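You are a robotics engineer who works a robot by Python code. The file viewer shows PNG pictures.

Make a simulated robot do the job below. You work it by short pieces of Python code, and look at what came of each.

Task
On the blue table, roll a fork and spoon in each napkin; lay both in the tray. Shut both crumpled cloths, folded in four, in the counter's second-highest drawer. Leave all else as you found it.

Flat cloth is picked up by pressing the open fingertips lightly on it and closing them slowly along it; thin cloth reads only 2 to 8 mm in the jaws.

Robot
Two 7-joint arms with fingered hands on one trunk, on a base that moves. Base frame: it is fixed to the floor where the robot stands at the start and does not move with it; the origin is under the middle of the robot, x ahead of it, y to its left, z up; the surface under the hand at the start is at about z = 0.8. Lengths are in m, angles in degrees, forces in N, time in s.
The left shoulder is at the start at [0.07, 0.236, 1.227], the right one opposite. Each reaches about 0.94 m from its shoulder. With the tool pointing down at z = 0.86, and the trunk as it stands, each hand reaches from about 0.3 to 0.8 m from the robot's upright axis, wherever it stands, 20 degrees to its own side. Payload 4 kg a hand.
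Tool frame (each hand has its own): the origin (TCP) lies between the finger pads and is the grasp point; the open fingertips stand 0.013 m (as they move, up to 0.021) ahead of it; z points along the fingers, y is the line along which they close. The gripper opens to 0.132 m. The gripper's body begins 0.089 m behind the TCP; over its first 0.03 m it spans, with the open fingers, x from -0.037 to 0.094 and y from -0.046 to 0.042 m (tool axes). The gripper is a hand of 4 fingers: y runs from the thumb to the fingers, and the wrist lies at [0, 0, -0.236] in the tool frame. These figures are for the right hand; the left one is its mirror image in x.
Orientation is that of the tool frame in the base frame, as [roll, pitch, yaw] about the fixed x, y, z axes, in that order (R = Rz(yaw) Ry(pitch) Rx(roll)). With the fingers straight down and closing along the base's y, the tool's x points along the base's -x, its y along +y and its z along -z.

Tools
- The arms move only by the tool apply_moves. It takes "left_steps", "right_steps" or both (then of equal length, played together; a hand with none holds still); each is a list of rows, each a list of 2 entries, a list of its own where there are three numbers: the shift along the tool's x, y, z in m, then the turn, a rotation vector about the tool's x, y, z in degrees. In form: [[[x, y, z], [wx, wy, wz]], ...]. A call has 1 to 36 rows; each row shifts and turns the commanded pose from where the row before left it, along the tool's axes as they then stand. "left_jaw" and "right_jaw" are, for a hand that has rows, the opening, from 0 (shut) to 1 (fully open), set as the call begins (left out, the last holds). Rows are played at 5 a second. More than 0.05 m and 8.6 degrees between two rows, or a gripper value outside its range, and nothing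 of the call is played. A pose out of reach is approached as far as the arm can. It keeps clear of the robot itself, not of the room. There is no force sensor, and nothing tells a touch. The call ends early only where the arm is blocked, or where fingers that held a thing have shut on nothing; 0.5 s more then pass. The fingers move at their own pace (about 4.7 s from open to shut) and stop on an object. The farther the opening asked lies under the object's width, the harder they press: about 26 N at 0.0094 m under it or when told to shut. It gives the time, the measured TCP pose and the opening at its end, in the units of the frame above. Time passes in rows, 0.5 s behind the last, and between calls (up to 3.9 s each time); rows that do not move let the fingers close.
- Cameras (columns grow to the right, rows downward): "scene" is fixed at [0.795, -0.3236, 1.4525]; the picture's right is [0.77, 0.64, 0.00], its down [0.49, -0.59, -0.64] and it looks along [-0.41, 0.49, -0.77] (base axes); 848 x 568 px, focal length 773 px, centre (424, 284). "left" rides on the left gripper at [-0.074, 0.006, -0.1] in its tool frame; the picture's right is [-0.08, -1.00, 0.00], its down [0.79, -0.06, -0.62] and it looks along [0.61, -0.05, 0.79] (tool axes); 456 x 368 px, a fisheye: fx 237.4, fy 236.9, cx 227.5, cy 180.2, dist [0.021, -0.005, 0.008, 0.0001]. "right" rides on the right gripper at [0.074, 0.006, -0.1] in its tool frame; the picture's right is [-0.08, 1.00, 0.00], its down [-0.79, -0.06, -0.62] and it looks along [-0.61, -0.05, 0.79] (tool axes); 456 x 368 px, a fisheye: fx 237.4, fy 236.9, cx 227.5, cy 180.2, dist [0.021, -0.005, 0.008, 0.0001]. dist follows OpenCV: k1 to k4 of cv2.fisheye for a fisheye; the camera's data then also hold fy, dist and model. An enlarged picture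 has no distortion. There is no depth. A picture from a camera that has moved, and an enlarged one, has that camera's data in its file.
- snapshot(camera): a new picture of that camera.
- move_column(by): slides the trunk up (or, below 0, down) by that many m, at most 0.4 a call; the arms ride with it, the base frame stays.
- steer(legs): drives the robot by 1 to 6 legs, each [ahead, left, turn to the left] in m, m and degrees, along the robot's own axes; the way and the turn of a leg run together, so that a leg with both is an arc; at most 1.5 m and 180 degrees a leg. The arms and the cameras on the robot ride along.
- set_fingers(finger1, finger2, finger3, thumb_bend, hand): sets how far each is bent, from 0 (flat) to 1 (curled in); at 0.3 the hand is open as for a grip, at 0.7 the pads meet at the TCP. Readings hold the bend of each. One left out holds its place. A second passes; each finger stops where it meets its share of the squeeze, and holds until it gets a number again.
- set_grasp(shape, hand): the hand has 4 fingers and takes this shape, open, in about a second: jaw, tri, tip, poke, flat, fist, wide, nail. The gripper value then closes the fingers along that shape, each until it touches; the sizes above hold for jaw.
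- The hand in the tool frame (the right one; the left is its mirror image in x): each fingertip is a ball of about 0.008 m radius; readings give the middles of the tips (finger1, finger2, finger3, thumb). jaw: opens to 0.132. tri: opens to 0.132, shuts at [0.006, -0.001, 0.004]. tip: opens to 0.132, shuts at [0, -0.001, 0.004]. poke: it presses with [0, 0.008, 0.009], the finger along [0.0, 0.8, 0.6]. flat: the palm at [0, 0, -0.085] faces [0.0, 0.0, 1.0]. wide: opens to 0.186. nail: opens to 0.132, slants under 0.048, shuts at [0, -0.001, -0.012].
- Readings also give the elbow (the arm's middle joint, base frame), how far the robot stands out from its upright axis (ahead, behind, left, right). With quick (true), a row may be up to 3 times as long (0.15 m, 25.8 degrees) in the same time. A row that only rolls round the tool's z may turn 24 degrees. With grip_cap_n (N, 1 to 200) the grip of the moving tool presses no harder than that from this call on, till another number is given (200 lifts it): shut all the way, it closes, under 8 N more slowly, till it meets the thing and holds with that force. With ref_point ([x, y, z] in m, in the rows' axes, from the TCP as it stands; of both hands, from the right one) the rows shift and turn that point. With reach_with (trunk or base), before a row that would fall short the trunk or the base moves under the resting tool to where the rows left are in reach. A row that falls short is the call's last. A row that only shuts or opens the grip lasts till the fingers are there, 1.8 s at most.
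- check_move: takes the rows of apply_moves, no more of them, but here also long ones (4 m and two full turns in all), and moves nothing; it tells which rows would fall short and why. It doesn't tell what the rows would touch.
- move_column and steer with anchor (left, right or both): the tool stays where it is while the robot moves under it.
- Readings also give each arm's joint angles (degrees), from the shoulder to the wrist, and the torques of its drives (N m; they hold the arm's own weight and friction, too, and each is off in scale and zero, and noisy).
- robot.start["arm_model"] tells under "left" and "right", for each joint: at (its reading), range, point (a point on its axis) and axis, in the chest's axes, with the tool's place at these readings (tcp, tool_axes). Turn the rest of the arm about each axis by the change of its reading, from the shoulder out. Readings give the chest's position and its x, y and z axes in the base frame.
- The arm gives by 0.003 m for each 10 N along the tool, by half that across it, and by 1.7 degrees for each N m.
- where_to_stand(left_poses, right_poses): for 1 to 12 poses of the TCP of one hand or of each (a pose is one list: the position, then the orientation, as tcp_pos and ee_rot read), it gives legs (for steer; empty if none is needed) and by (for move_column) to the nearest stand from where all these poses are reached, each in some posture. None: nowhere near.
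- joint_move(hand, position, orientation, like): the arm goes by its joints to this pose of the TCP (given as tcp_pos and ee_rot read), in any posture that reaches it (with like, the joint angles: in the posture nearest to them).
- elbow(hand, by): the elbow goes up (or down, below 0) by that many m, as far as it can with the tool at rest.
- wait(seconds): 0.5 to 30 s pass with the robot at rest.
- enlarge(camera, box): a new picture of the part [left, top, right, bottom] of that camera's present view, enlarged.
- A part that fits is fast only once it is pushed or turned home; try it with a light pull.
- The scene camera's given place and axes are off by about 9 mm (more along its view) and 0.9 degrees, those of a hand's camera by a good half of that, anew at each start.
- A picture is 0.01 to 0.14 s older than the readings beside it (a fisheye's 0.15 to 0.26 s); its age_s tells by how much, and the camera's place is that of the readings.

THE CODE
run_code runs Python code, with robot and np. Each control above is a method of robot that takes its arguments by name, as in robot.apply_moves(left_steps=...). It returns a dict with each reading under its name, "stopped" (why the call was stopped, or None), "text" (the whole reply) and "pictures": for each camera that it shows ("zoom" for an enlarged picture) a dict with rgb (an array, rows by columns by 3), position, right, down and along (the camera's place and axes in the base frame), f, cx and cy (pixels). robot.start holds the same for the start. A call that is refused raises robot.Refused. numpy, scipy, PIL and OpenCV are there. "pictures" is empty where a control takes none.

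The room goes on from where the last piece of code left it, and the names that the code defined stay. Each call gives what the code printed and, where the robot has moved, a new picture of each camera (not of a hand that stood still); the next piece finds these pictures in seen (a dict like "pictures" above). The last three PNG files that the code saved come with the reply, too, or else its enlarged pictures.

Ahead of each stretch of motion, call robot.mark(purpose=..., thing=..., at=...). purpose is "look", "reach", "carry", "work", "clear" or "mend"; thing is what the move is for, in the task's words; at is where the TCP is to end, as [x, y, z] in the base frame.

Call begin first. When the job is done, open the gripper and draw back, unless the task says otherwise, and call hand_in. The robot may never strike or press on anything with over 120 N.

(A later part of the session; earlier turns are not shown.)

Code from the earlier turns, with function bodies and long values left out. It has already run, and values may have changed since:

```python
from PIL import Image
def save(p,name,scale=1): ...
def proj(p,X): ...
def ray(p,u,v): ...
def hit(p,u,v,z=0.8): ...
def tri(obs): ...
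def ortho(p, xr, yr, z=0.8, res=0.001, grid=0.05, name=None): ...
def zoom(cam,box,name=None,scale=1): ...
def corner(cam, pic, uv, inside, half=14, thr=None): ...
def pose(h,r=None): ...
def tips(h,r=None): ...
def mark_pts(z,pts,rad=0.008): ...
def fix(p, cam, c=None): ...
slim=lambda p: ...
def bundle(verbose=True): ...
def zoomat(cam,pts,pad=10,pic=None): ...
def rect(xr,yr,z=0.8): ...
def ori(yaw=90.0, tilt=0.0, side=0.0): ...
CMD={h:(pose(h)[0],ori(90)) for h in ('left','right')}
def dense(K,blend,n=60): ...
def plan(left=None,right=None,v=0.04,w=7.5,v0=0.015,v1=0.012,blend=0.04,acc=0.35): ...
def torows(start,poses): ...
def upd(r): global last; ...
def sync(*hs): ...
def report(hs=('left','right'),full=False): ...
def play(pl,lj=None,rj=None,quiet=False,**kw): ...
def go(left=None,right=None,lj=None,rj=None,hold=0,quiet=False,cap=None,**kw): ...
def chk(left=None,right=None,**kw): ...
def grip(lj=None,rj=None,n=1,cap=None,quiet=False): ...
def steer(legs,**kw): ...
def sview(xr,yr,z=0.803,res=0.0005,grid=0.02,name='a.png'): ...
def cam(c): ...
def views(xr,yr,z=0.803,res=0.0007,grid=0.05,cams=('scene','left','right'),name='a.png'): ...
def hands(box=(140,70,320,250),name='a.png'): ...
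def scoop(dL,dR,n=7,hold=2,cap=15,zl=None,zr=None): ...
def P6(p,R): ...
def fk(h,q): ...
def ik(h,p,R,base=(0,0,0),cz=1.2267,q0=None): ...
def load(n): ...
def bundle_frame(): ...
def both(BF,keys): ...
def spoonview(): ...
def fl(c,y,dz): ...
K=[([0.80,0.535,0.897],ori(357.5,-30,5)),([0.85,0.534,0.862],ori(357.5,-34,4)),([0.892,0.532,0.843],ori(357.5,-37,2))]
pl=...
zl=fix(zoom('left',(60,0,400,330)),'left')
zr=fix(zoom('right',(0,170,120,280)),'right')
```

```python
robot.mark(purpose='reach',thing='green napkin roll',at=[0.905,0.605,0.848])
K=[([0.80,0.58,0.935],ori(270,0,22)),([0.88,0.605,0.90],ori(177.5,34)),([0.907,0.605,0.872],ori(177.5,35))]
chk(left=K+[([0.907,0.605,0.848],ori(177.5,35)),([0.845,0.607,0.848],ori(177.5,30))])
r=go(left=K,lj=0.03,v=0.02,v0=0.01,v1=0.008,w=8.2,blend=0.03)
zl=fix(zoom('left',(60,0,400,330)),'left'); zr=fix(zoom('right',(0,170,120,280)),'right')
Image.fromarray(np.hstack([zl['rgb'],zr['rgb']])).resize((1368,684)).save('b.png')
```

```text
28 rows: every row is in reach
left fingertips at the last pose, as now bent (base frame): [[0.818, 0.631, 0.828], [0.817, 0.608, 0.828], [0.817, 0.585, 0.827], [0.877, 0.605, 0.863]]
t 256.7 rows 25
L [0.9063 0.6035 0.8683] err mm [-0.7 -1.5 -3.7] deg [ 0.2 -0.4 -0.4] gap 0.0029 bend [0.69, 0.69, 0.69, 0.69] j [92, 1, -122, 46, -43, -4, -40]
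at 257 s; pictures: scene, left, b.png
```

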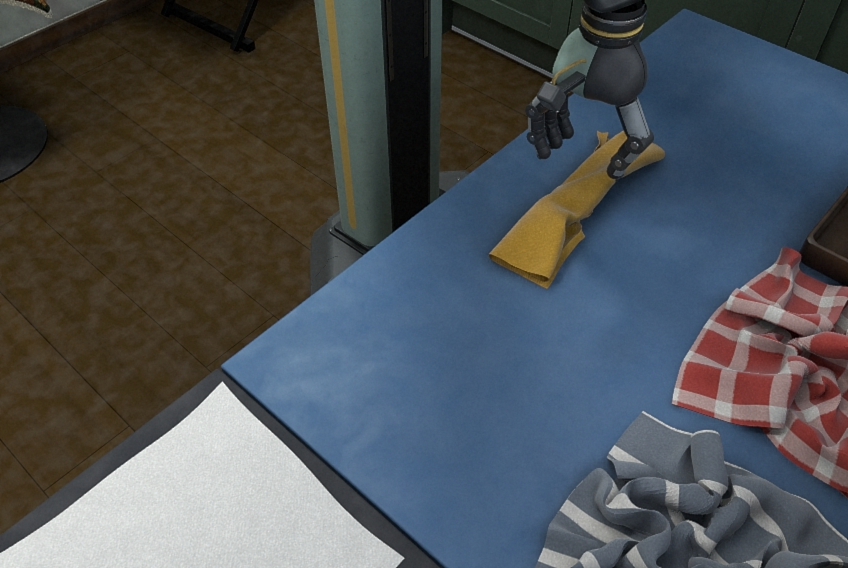

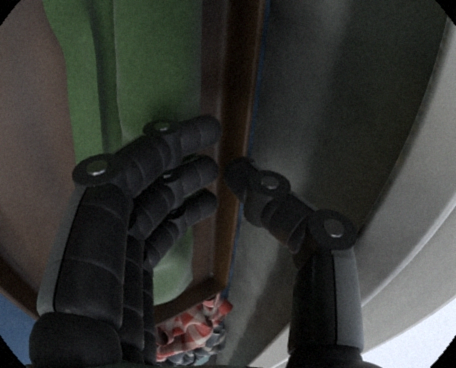

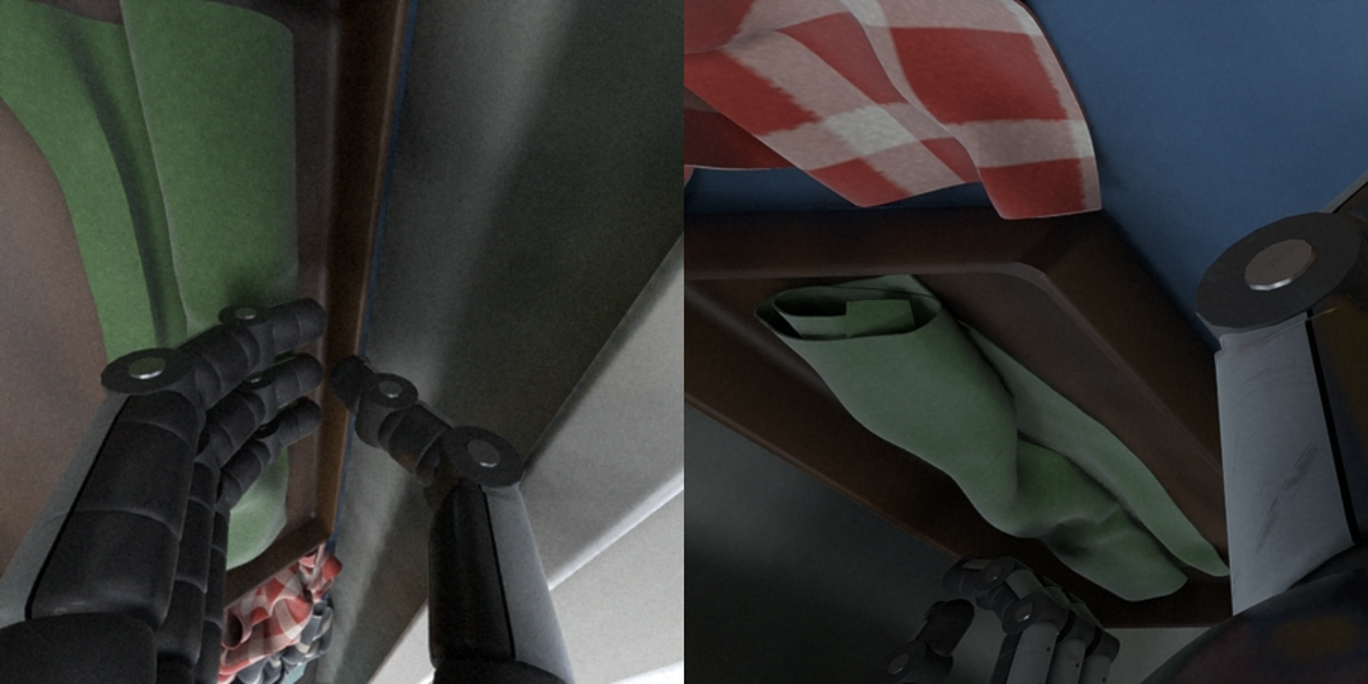

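```python
sync('left')
robot.mark(purpose='work',thing='green napkin roll',at=[0.85,0.606,0.847])
r=go(left=[([0.91,0.604,0.846],ori(177.5,35)),([0.878,0.605,0.847],ori(177.5,34))],v=0.007,v0=0.007,v1=0.006,blend=0.004)
report(('left',),True)
zl=fix(zoom('left',(60,0,400,330)),'left'); zr=fix(zoom('right',(0,170,120,280)),'right')
Image.fromarray(np.hstack([zl['rgb'],zr['rgb']])).resize((1368,684)).save('b.png')
```

```text
t 258.7 rows 8
L [0.8783 0.6063 0.8514] err mm [0.3 1.3 4.4] deg [-0.2  0.2  0.5] gap 0.0039 bend [0.69, 0.69, 0.69, 0.69] j [92, 4, -121, 54, -44, -8, -36]
L [0.8783 0.6063 0.8514] err mm [0.3 1.3 4.4] deg [-0.2  0.2  0.5] gap 0.0039 bend [0.69, 0.69, 0.69, 0.69] j [92, 4, -121, 54, -44, -8, -36]
   tips [[-0.0234, 0.0098, 0.0049], [-0.0003, 0.0095, 0.0047], [0.0227, 0.0095, 0.0049], [0.0001, -0.0127, 0.0042]] tq [24.81, -0.86, 6.79, -3.61, 0.54, -0.42, -0.02]
at 259 s; pictures: scene, left, b.png
```

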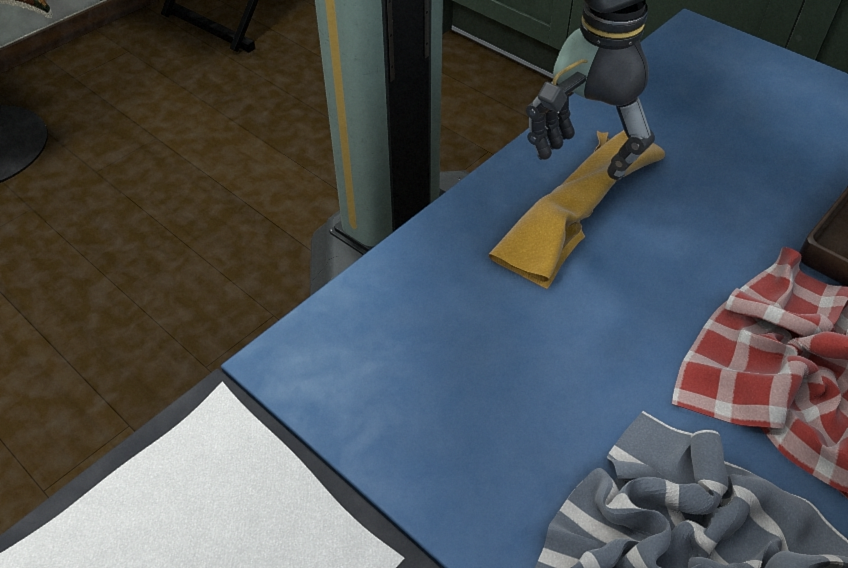

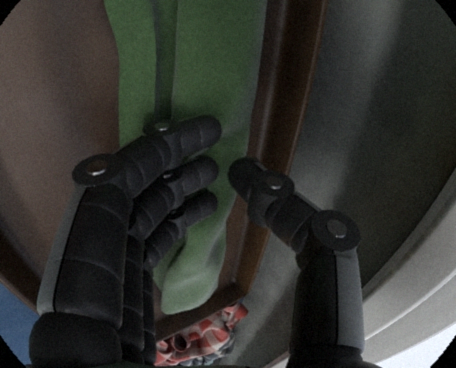

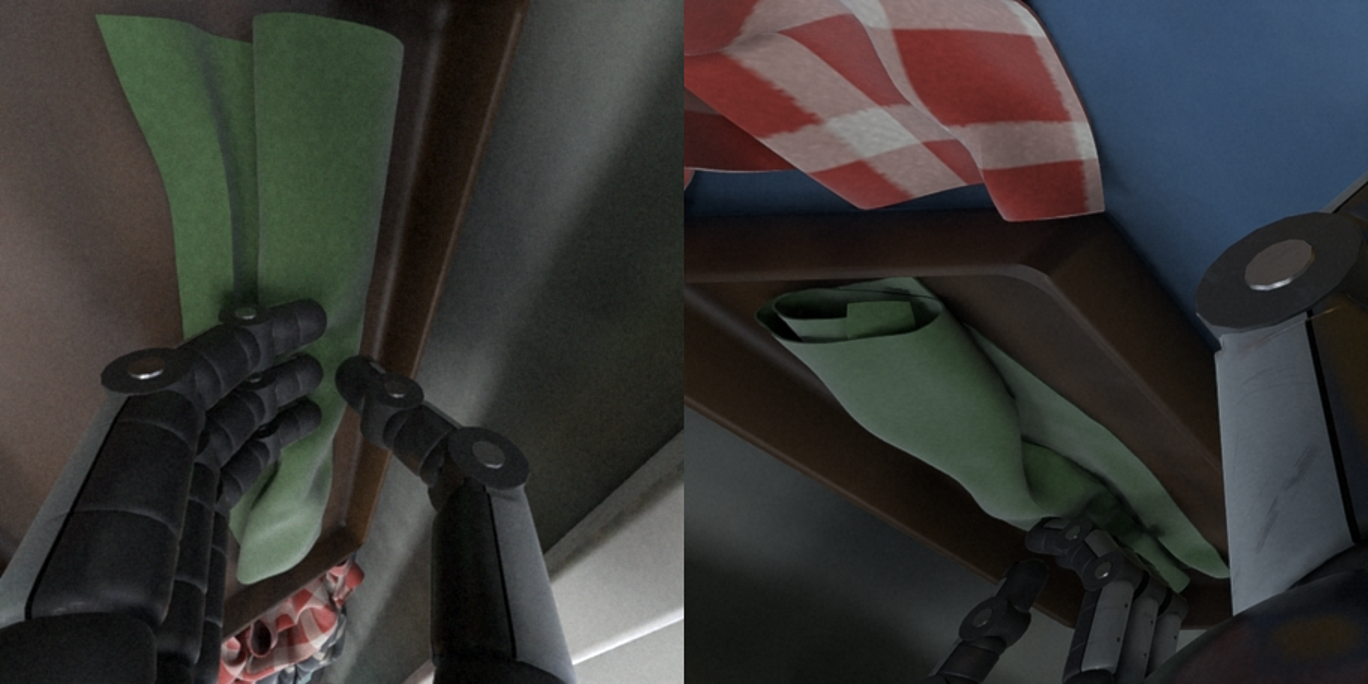

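```python
sync('left')
r=go(left=[([0.90,0.606,0.862],ori(177.5,33)),([0.916,0.606,0.855],ori(177.5,33)),([0.916,0.606,0.8405],ori(177.5,33)),([0.878,0.607,0.8405],ori(177.5,31))],v=0.007,v0=0.007,v1=0.006,blend=0.004)
report(('left',),True)
zl=fix(zoom('left',(60,0,400,330)),'left'); zr=fix(zoom('right',(0,170,120,280)),'right')
Image.fromarray(np.hstack([zl['rgb'],zr['rgb']])).resize((1368,684)).save('b.png')
```

```text
t 261.9 rows 14
L [0.8779 0.6063 0.8414] err mm [-0.1 -0.7  0.9] deg [-0.1  0.   0.1] gap 0.0036 bend [0.69, 0.69, 0.69, 0.69] j [90, 2, -120, 48, -46, -4, -39]
L [0.8779 0.6063 0.8414] err mm [-0.1 -0.7  0.9] deg [-0.1  0.   0.1] gap 0.0036 bend [0.69, 0.69, 0.69, 0.69] j [90, 2, -120, 48, -46, -4, -39]
   tips [[-0.0234, 0.0098, 0.0049], [-0.0003, 0.0095, 0.0047], [0.0227, 0.0095, 0.0049], [0.0001, -0.0127, 0.0042]] tq [24.87, -0.25, 6.08, -3.52, 0.39, -0.28, -0.1]
at 262 s; pictures: scene, left, b.png
```

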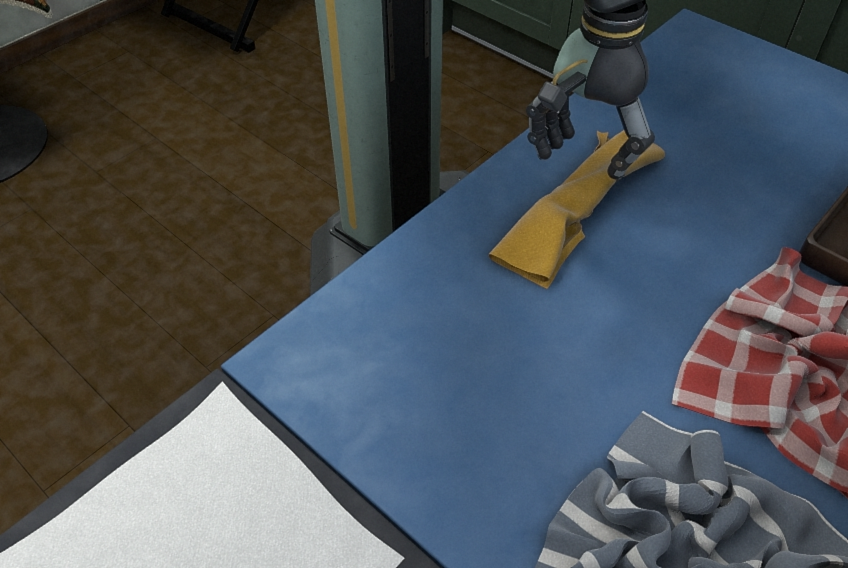

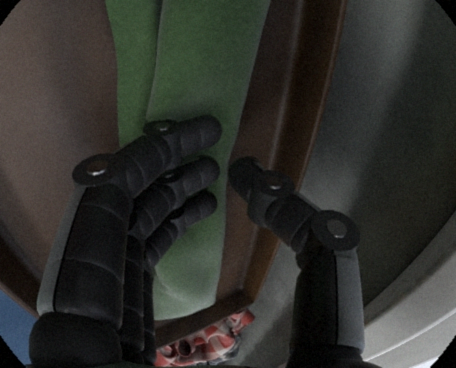

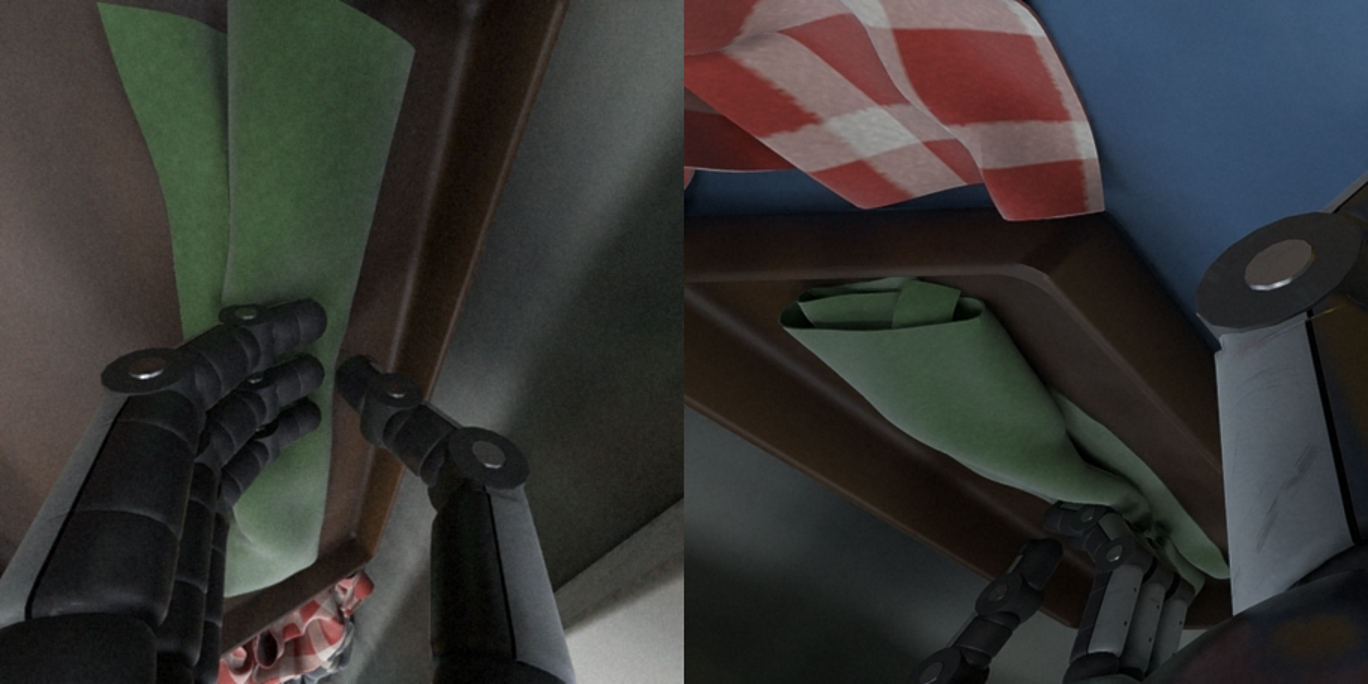

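```python
r=go(left=[([0.838,0.609,0.8415],ori(177.5,27))],v=0.007,v0=0.007,v1=0.006)
zr=fix(zoom('right',(0,170,120,280)),'right'); zl=fix(zoom('left',(60,0,400,330)),'left')
Image.fromarray(np.hstack([zl['rgb'],zr['rgb']])).resize((1368,684)).save('b.png')
robot.mark(purpose='clear',thing='green napkin roll',at=[0.81,0.61,0.92])
r=go(left=[([0.83,0.609,0.88],ori(177.5,24)),([0.81,0.61,0.935],ori(177.5,18))],lj=0.3,v=0.02,v0=0.008,v1=0.012)
zr=fix(zoom('right',(0,170,120,280)),'right'); zl=fix(zoom('left',(60,0,400,330)),'left')
Image.fromarray(np.hstack([zl['rgb'],zr['rgb']])).resize((1368,684)).save('c.png')
Image.fromarray(np.hstack([ortho(z,(0.72,0.97),(0.36,0.76),z=0.82,res=0.0006,grid=0.025) for z in (zl,zr)])).save('a.png')
```

```text
t 263.5 rows 6
L [0.8372 0.6089 0.8416] err mm [-0.8 -0.1  0.1] deg [ 0.3 -0.   0.1] gap 0.0039 bend [0.69, 0.69, 0.69, 0.69] j [92, 6, -118, 59, -51, -6, -36]
t 265.9 rows 7
L [0.8093 0.6093 0.9355] err mm [-0.7 -0.7  0.5] deg [ 0.1  0.1 -0.1] gap 0.039 bend [0.58, 0.58, 0.58, 0.58] j [101, 6, -113, 60, -65, 6, -36]
at 266 s; pictures: scene, left, b.png, c.png, a.png
```

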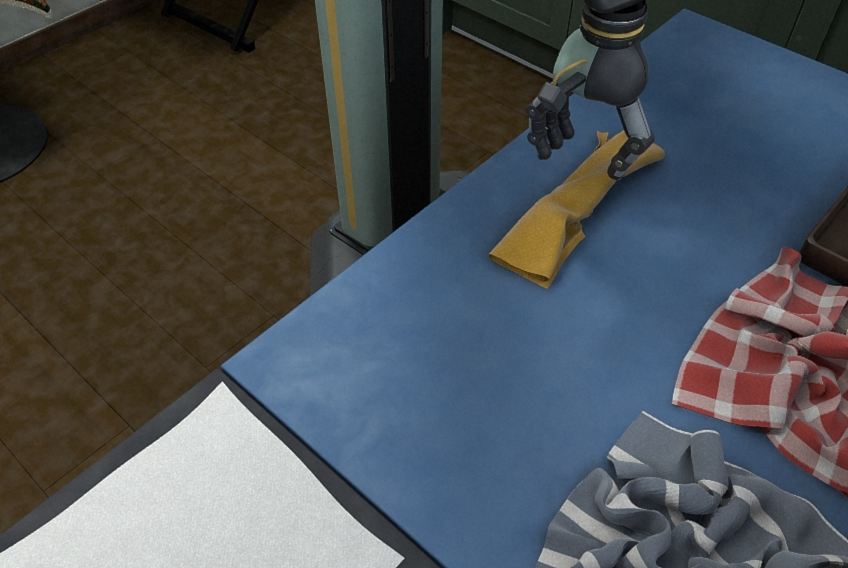

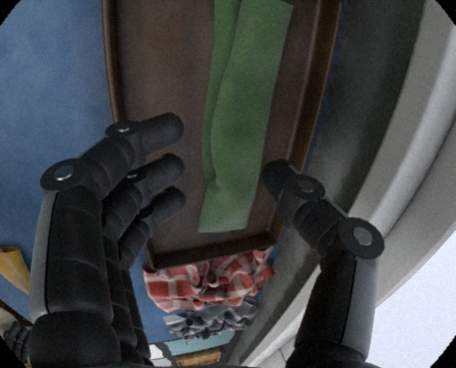

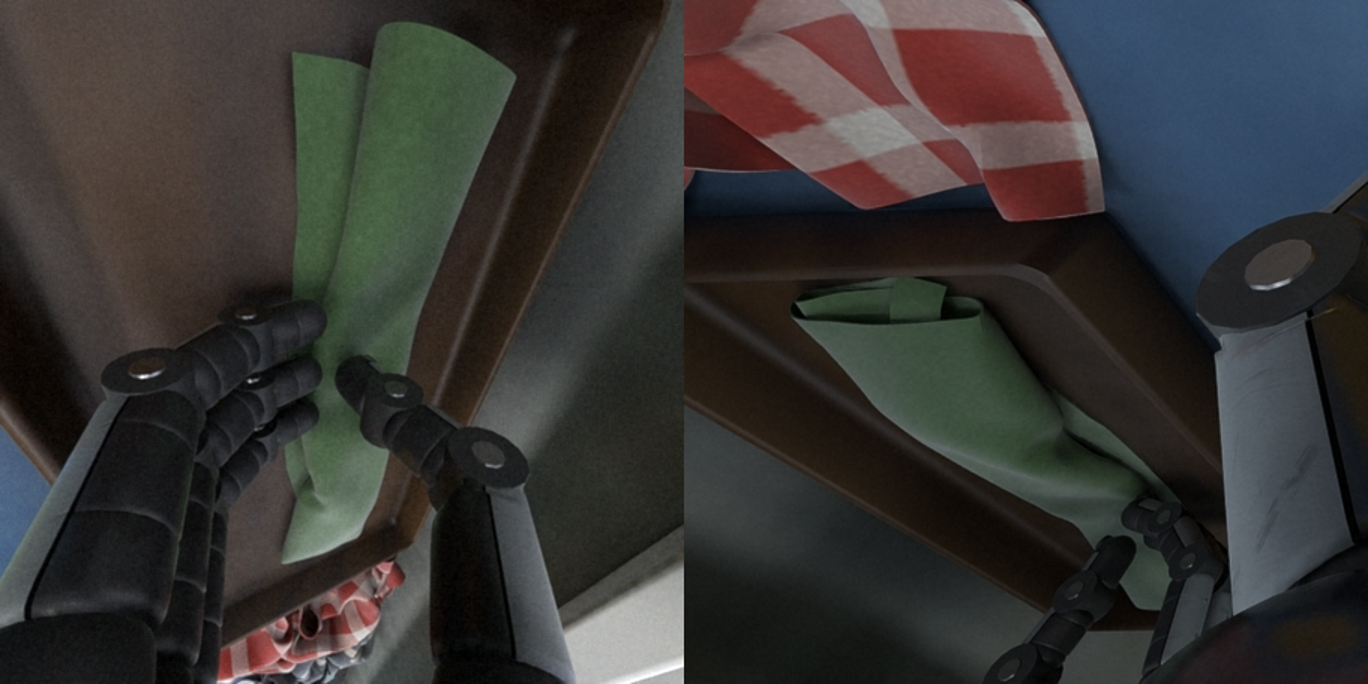

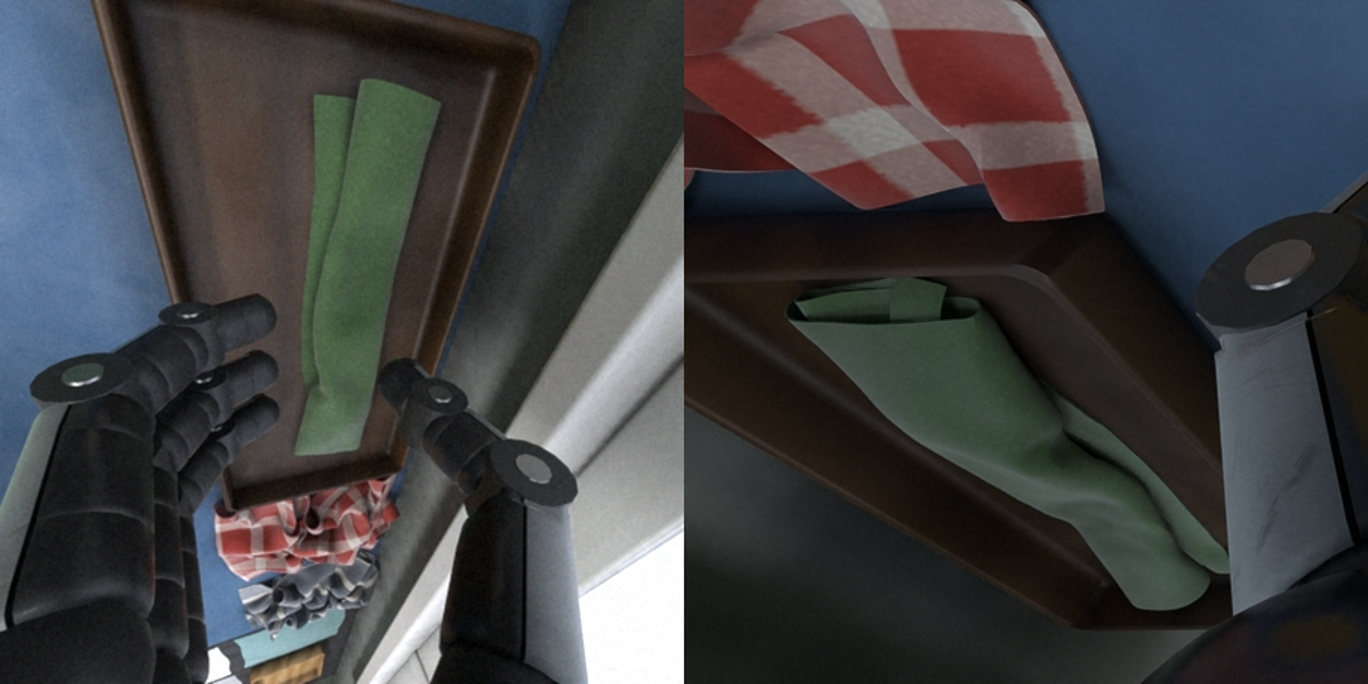

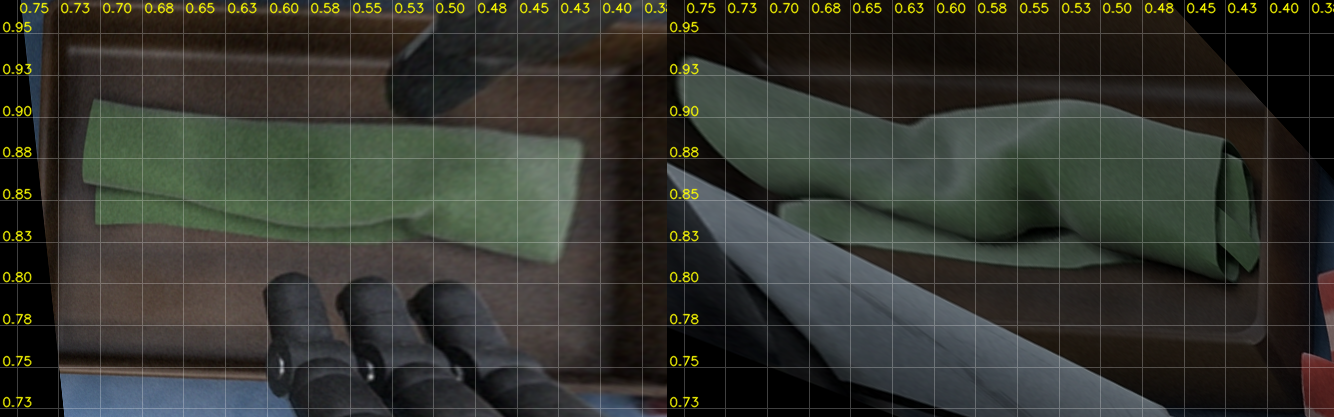

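```python
Rr=cam('right'); p,R=pose('right')
def tool_pt(u,v,x):
    o=R.inv().apply(Rr['position']-p); d=R.inv().apply(ray(Rr,u,v)); return o+d*(x-o[0])/d[0]
for n,l in (('gap.036',[(158,173,.012),(107,214,.012),(311,122,.033),(362,156,.033)]),('shut',[(185,170,.012),(128,207,.012),(275,122,.033),(328,152,.033)]),('gap.06',[(142,173,.012),(96,219,.012),(332,124,.033),(376,161,.033)]),('open',[(98,177,.012),(98,218,.012),(374,128,.033),(386,166,.033)])):
    print(n,[tool_pt(*a)[1:] for a in l])
for base in ((0.08,0.5565,0),(0.08,0.5565,12),(0.08,0.5565,20)):
  for t in (0,-8,-16):
    print(base,t,ik('right',[0.795,0.557,0.845],ori(-2.5,t),base,q0=[100,0,-125,60,-45,0,155]))
views((0.42,0.6),(0.12,0.5),z=0.812,cams=('scene','right'),grid=0.025,res=0.0005)
```

```text
gap.036 [array([-0.0331, -0.0196]), array([-0.0501, -0.0466]), array([ 0.0378, -0.0185]), array([ 0.0483, -0.0465])]
shut [array([-0.0197, -0.0187]), array([-0.0412, -0.0426]), array([ 0.0221, -0.0174]), array([ 0.0364, -0.0432])]
gap.06 [array([-0.0418, -0.0186]), array([-0.0545, -0.0495]), array([ 0.0467, -0.0208]), array([ 0.0524, -0.0499])]
open [array([-0.0678, -0.0191]), array([-0.0537, -0.0489]), array([ 0.0661, -0.0247]), array([ 0.0548, -0.053 ])]
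(0.08, 0.5565, 0) 0 (24.0, array([  90,  -18, -144,   23,  -57,   47,  149]))
(0.08, 0.5565, 0) -8 (0.0, array([  91,  -18, -144,   27,  -54,   40,  154]))
(0.08, 0.5565, 0) -16 (0.0, array([  94,   -9, -128,   46,  -56,   15,  156]))
(0.08, 0.5565, 12) 0 (0.0, array([  95,    1, -138,   41,  -59,   38,  153]))
(0.08, 0.5565, 12) -8 (0.0, array([  97,    9, -127,   56,  -59,   18,  157]))
(0.08, 0.5565, 12) -16 (0.0, array([  99,   13, -127,   68,  -56,    5,  163]))
(0.08, 0.5565, 20) 0 (0.0, array([  98,   18, -129,   56,  -62,   26,  154]))
(0.08, 0.5565, 20) -8 (0.0, array([ 100,   23, -128,   69,  -58,   13,  162]))
(0.08, 0.5565, 20) -16 (0.0, array([ 102,   25, -129,   79,  -55,    2,  168]))
at 266 s; pictures: a.png
```

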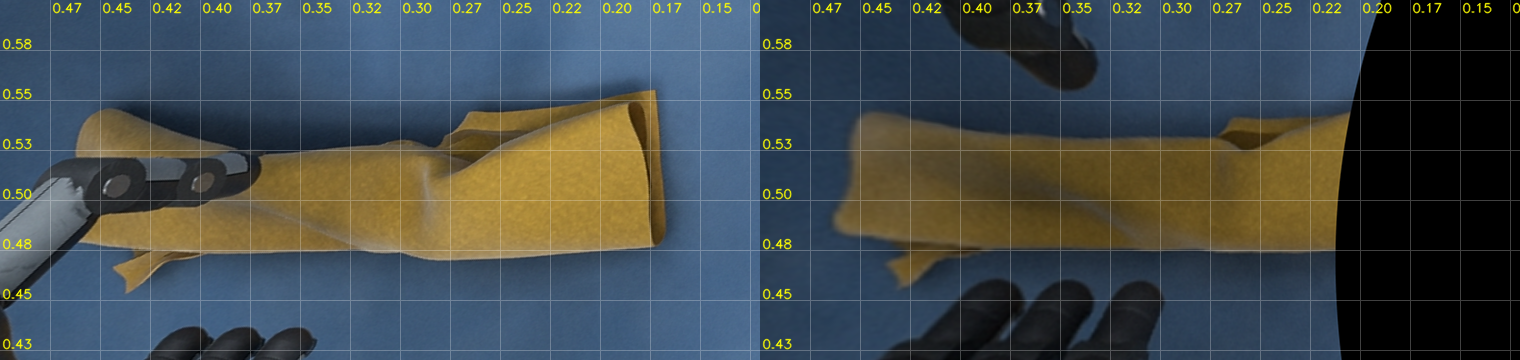

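```python
robot.mark(purpose='reach',thing='yellow napkin roll',at=[0.502,0.305,0.819])
sync()
r=go(left=[([0.70,0.70,0.96],ori(177.5,8)),([0.56,0.82,0.97],ori(177.5,0))],right=[([0.503,0.304,0.855],ori(180)),([0.502,0.305,0.8185],ori(180))],v=0.035,v0=0.012,v1=0.012)
a=zoom('right',(100,0,360,330))['rgb']
pl={'right':[(np.array([0.502,0.305,0.8185]),ori(180))]*11}
play(pl,rj=0.0,grip_cap_n=11)
robot.mark(purpose='carry',thing='yellow napkin roll',at=[0.795,0.56,0.84])
r=go(right=[([0.515,0.305,0.89],ori(180))],v=0.012,v0=0.005,v1=0.01)
Image.fromarray(np.hstack([a,zoom('right',(100,0,360,330))['rgb']])).save('a.png')
save(zoomat('scene',rect((0.45,0.58),(0.15,0.47),0.86),30),'b.png')
```

```text
t 269.3 rows 12
L [0.5603 0.8213 0.9699] err mm [ 0.3  1.3 -0.1] deg [ 0.1 -0.1 -0. ] gap 0.039 bend [0.58, 0.58, 0.58, 0.58] j [121, 49, -121, 116, -76, 15, -29]
R [0.5024 0.3068 0.8188] err mm [0.4 1.8 0.3] deg [ 0.1 -0.1 -0.1] gap 0.0595 bend [0.52, 0.52, 0.52, 0.52] j [102, 48, -125, 121, -63, -6, -21]
t 274.1 rows 11
R [0.5023 0.3069 0.8193] err mm [0.3 1.9 0.8] deg [ 0.1 -0.  -0.1] gap 0.0 bend [0.69, 0.71, 0.7, 0.68] j [102, 48, -125, 121, -63, -6, -21]
t 276.1 rows 7
R [0.5152 0.3068 0.89  ] err mm [0.2 1.8 0. ] deg [ 0.1 -0.  -0.1] gap 0.0 bend [0.69, 0.71, 0.7, 0.68] j [111, 49, -122, 123, -69, 3, -19]
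at 276 s; pictures: scene, right, left, a.png, b.png
```

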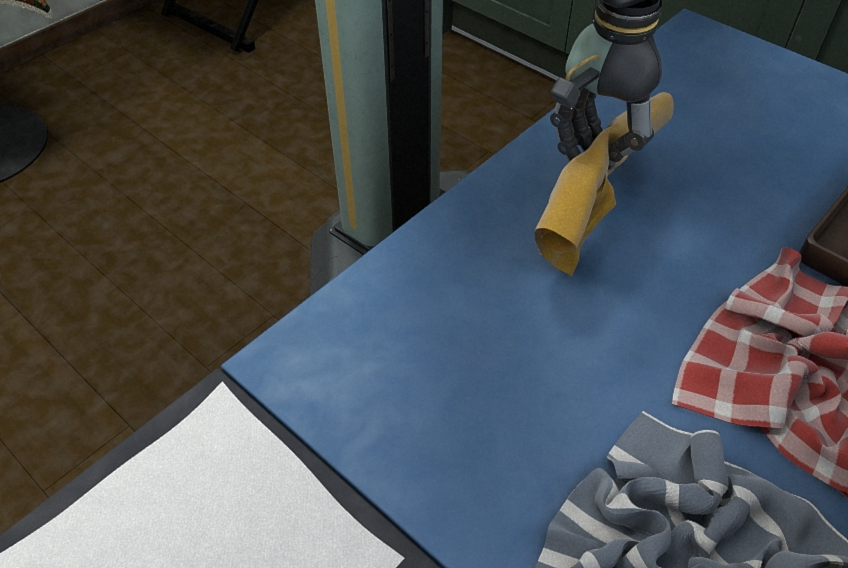

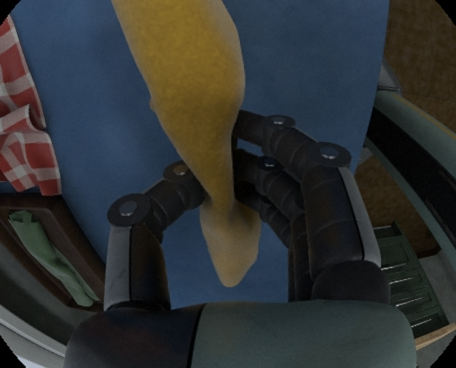

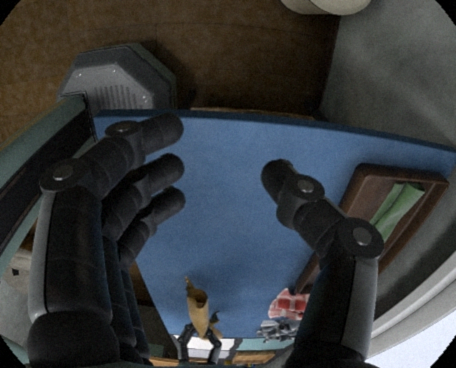

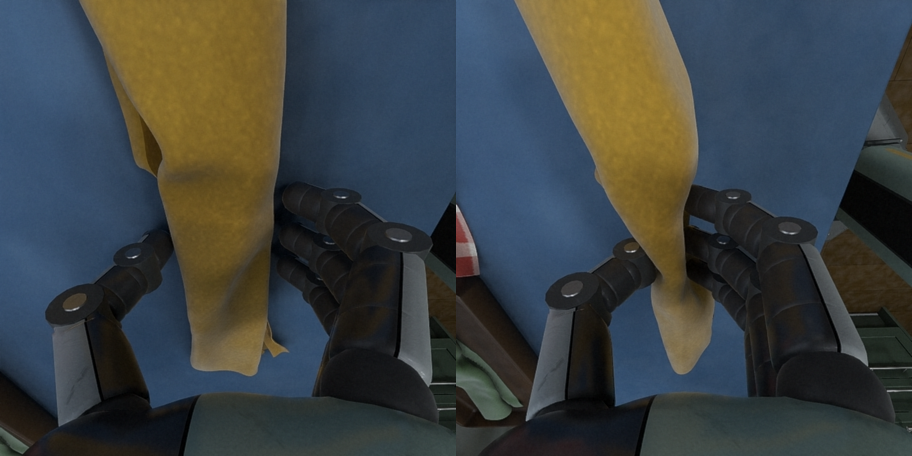

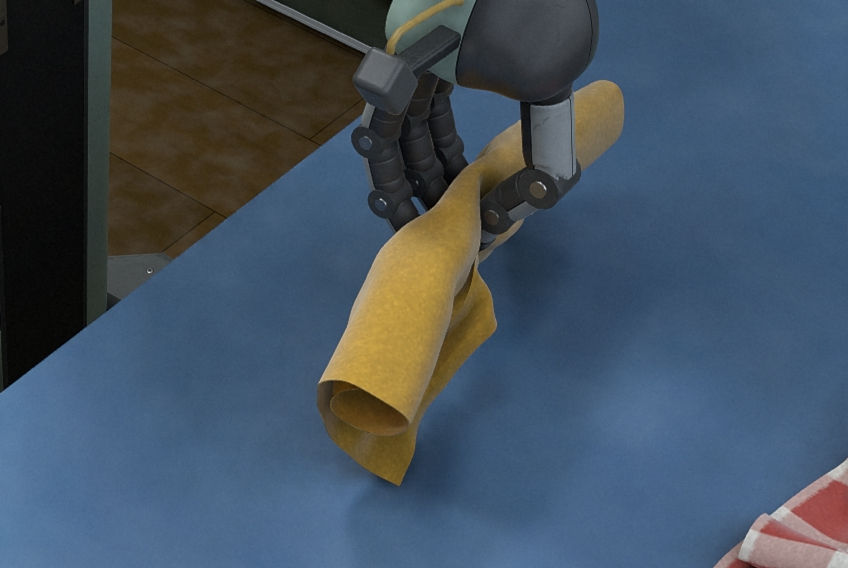

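```python
Sx,Lx,Rr=cam('scene'),cam('left'),cam('right')
print('handle end',tri([(Sx,664,106),(Lx,197,298),(Rr,232,278)]))
for y in (0.16,0.17,0.18):
    rr=ray(Sx,556,243); print('head end',Sx['position']+rr*(y-Sx['position'][1])/rr[1])
zl=fix(zoom('left',(160,260,240,350)),'left'); save(zl,'a.png',1.5)
zr=fix(zoom('right',(90,0,290,120)),'right'); save(zr,'b.png',1.5)
```

```text
handle end (array([0.5215, 0.4584, 0.8746]), [0.0025538826760441854, 0.0034542283568952904, 0.001978773172185237])
head end [0.5614 0.16   0.8982]
head end [0.5565 0.17   0.8868]
head end [0.5517 0.18   0.8753]
at 276 s; pictures: a.png, b.png
```

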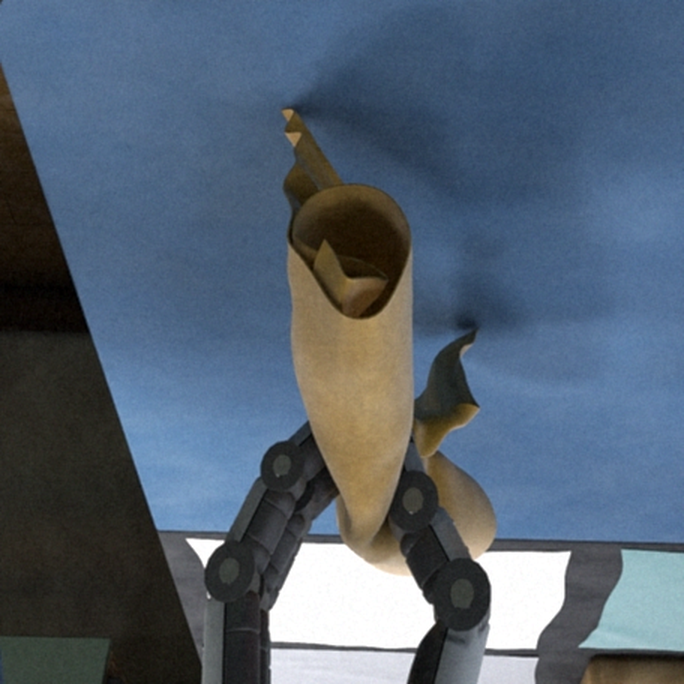

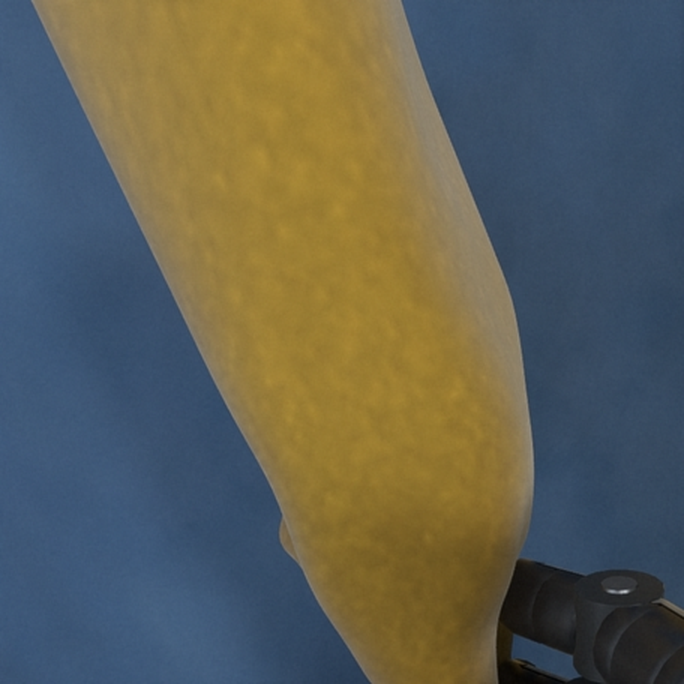

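```python
Y3=-9
K=[([0.545,0.32,0.95],ori(160)),([0.62,0.42,0.96],ori(90,-4)),([0.70,0.53,0.95],ori(20,-12)),([0.765,0.566,0.915],ori(Y3,-16))]
K2=[([0.822,0.566,0.885],ori(Y3,-20)),([0.805,0.566,0.84],ori(Y3,-19))]
chk(right=K+K2,v=0.03)
r=go(right=K,v=0.02,v0=0.008,v1=0.008,w=7.5)
zl=fix(zoom('left',(290,150,456,320)),'left'); zr=fix(zoom('right',(60,0,400,330)),'right')
Image.fromarray(np.hstack([zl['rgb'],zr['rgb']])).resize((1368,684)).save('b.png')
save(zoom('scene',(720,100,848,290)),'a.png')
```

```text
30 rows: every row is in reach
right fingertips at the last pose, as now bent (base frame): [[0.819, 0.589, 0.835], [0.811, 0.567, 0.836], [0.811, 0.544, 0.836], [0.792, 0.57, 0.83]]
t 282.8 rows 28
R [0.7645 0.569  0.9139] err mm [-0.5  3.  -1.1] deg [-0.1  0.   0.2] gap 0.0 bend [0.69, 0.71, 0.7, 0.68] j [96, -4, -106, 55, -74, 0, 158]
at 283 s; pictures: scene, right, b.png, a.png
```

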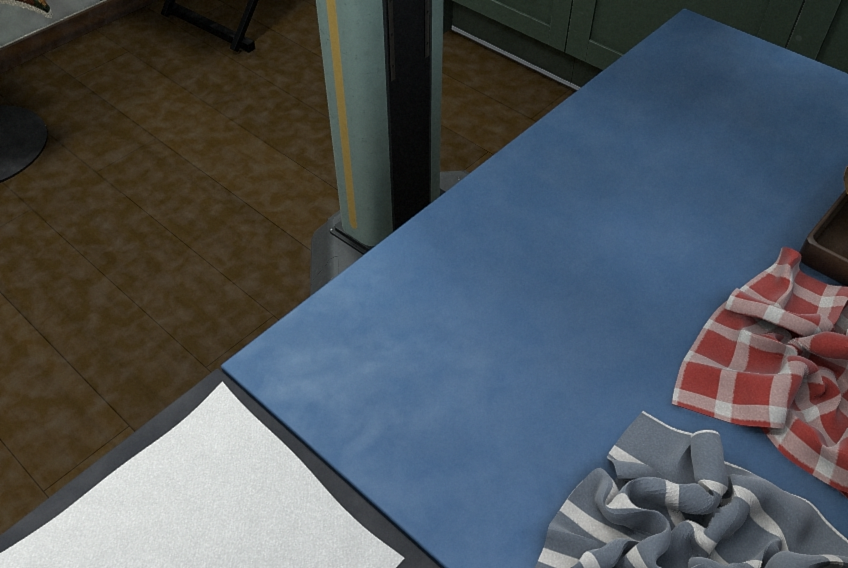

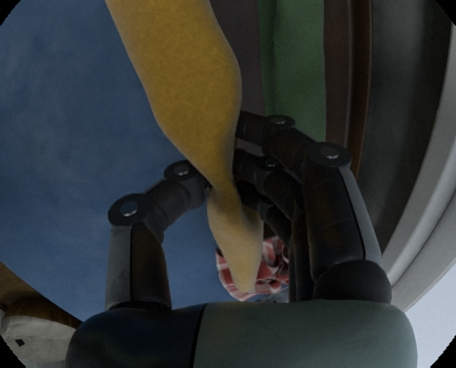

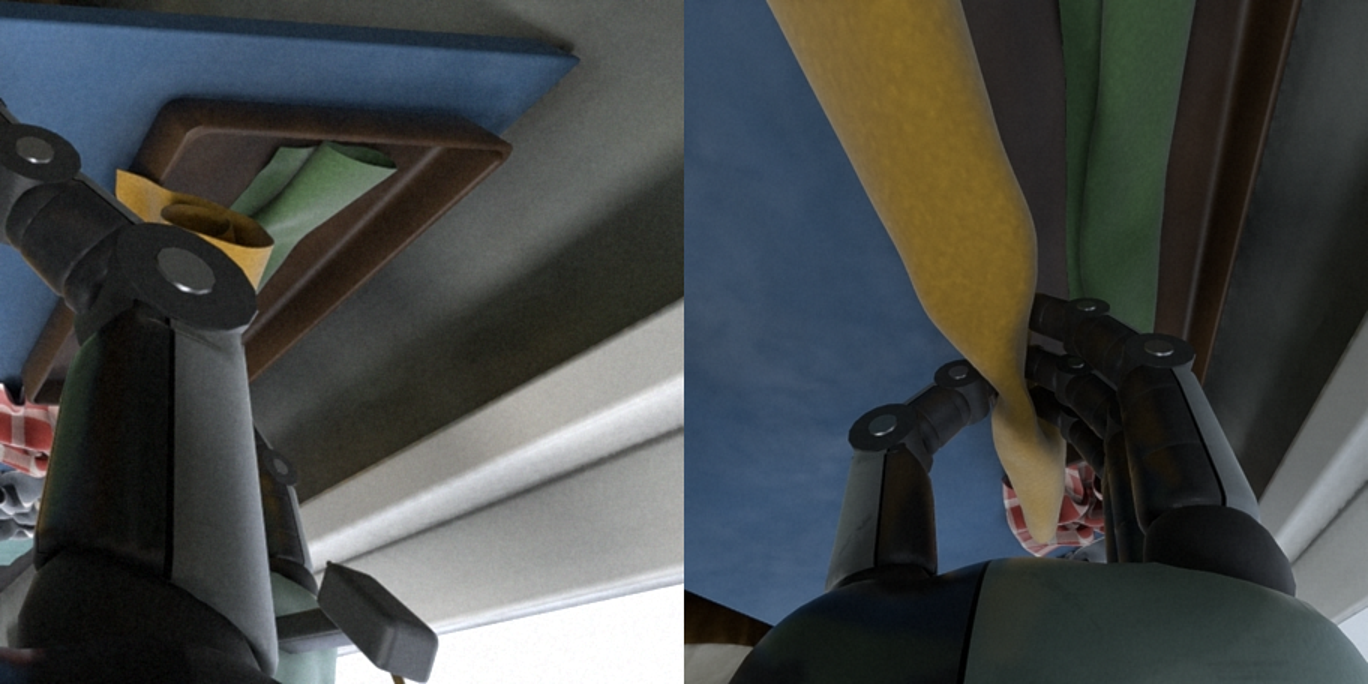

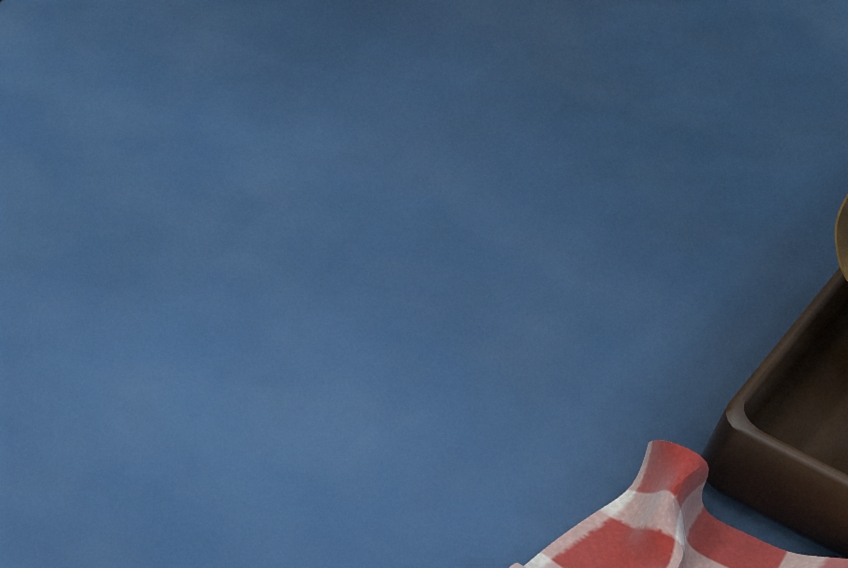

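```python
import inspect
report(('left','right'),True)
print(CMD)
hands()
```

```text
L [0.5606 0.8217 0.9699] err mm [ 0.6  1.7 -0.1] deg [-0.  -0.1  0. ] gap 0.039 bend [0.58, 0.58, 0.58, 0.58] j [121, 49, -121, 116, -76, 15, -29]
   tips [[-0.0232, 0.0284, 0.005], [0.0002, 0.0273, 0.0049], [0.0231, 0.0283, 0.005], [-0.0002, -0.0303, 0.0041]] tq [16.31, -4.0, 8.4, -2.63, -0.17, -0.04, -0.02]
R [0.7645 0.569  0.9139] err mm [-0.5  3.  -1.1] deg [-0.1  0.   0.2] gap 0.0 bend [0.69, 0.71, 0.7, 0.68] j [96, -4, -106, 55, -74, 0, 158]
   tips [[0.023, 0.0083, 0.0073], [0.0001, 0.005, 0.005], [-0.0232, 0.0081, 0.0066], [-0.0003, -0.0144, 0.0054]] tq [26.47, 0.51, 7.1, -2.7, 0.42, -0.32, 0.16]
{'left': (array([0.56, 0.82, 0.97]), Rotation.from_matrix(array([[-0.0436, -0.999 , -0.    ],
                            [-0.999 ,  0.0436,  0.    ],
                            [ 0.    ,  0.    , -1.    ]]))), 'right': (array([0.765, 0.566, 0.915]), Rotation.from_matrix(array([[ 0.1564,  0.9494,  0.2722],
                            [ 0.9877, -0.1504, -0.0431],
                            [ 0.    ,  0.2756, -0.9613]])))}
at 283 s; pictures: a.png
```

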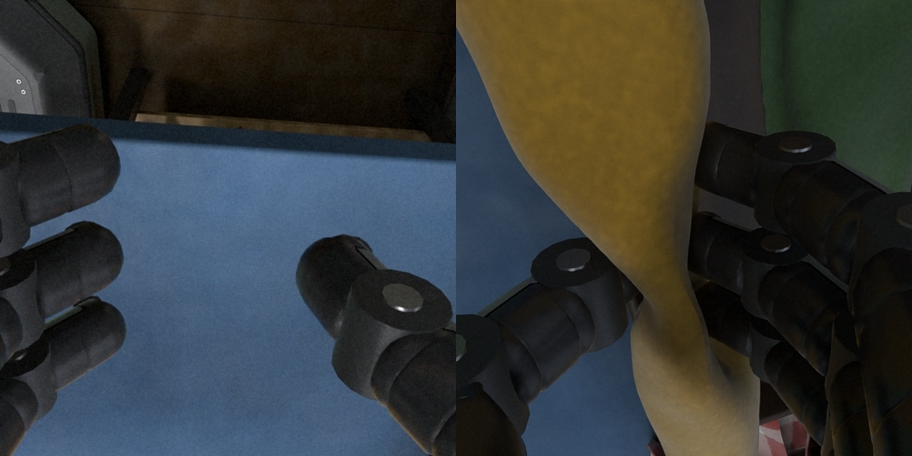

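```python
pl=cam('left'); pr=cam('right'); ps=cam('scene')
from PIL import Image
im=np.concatenate([pl['rgb'],pr['rgb']],1)
Image.fromarray(im).resize((im.shape[1]*2,im.shape[0]*2),Image.LANCZOS).save('a.png')
Image.fromarray(ps['rgb']).save('b.png')
print(K2, Y3)
```

```text
[([0.822, 0.566, 0.885], Rotation.from_matrix(array([[ 0.1564,  0.9281,  0.3378],
                            [ 0.9877, -0.147 , -0.0535],
                            [-0.    ,  0.342 , -0.9397]]))), ([0.805, 0.566, 0.84], Rotation.from_matrix(array([[ 0.1564,  0.9339,  0.3216],
                            [ 0.9877, -0.1479, -0.0509],
                            [-0.    ,  0.3256, -0.9455]])))] -9
at 283 s; pictures: a.png, b.png
```

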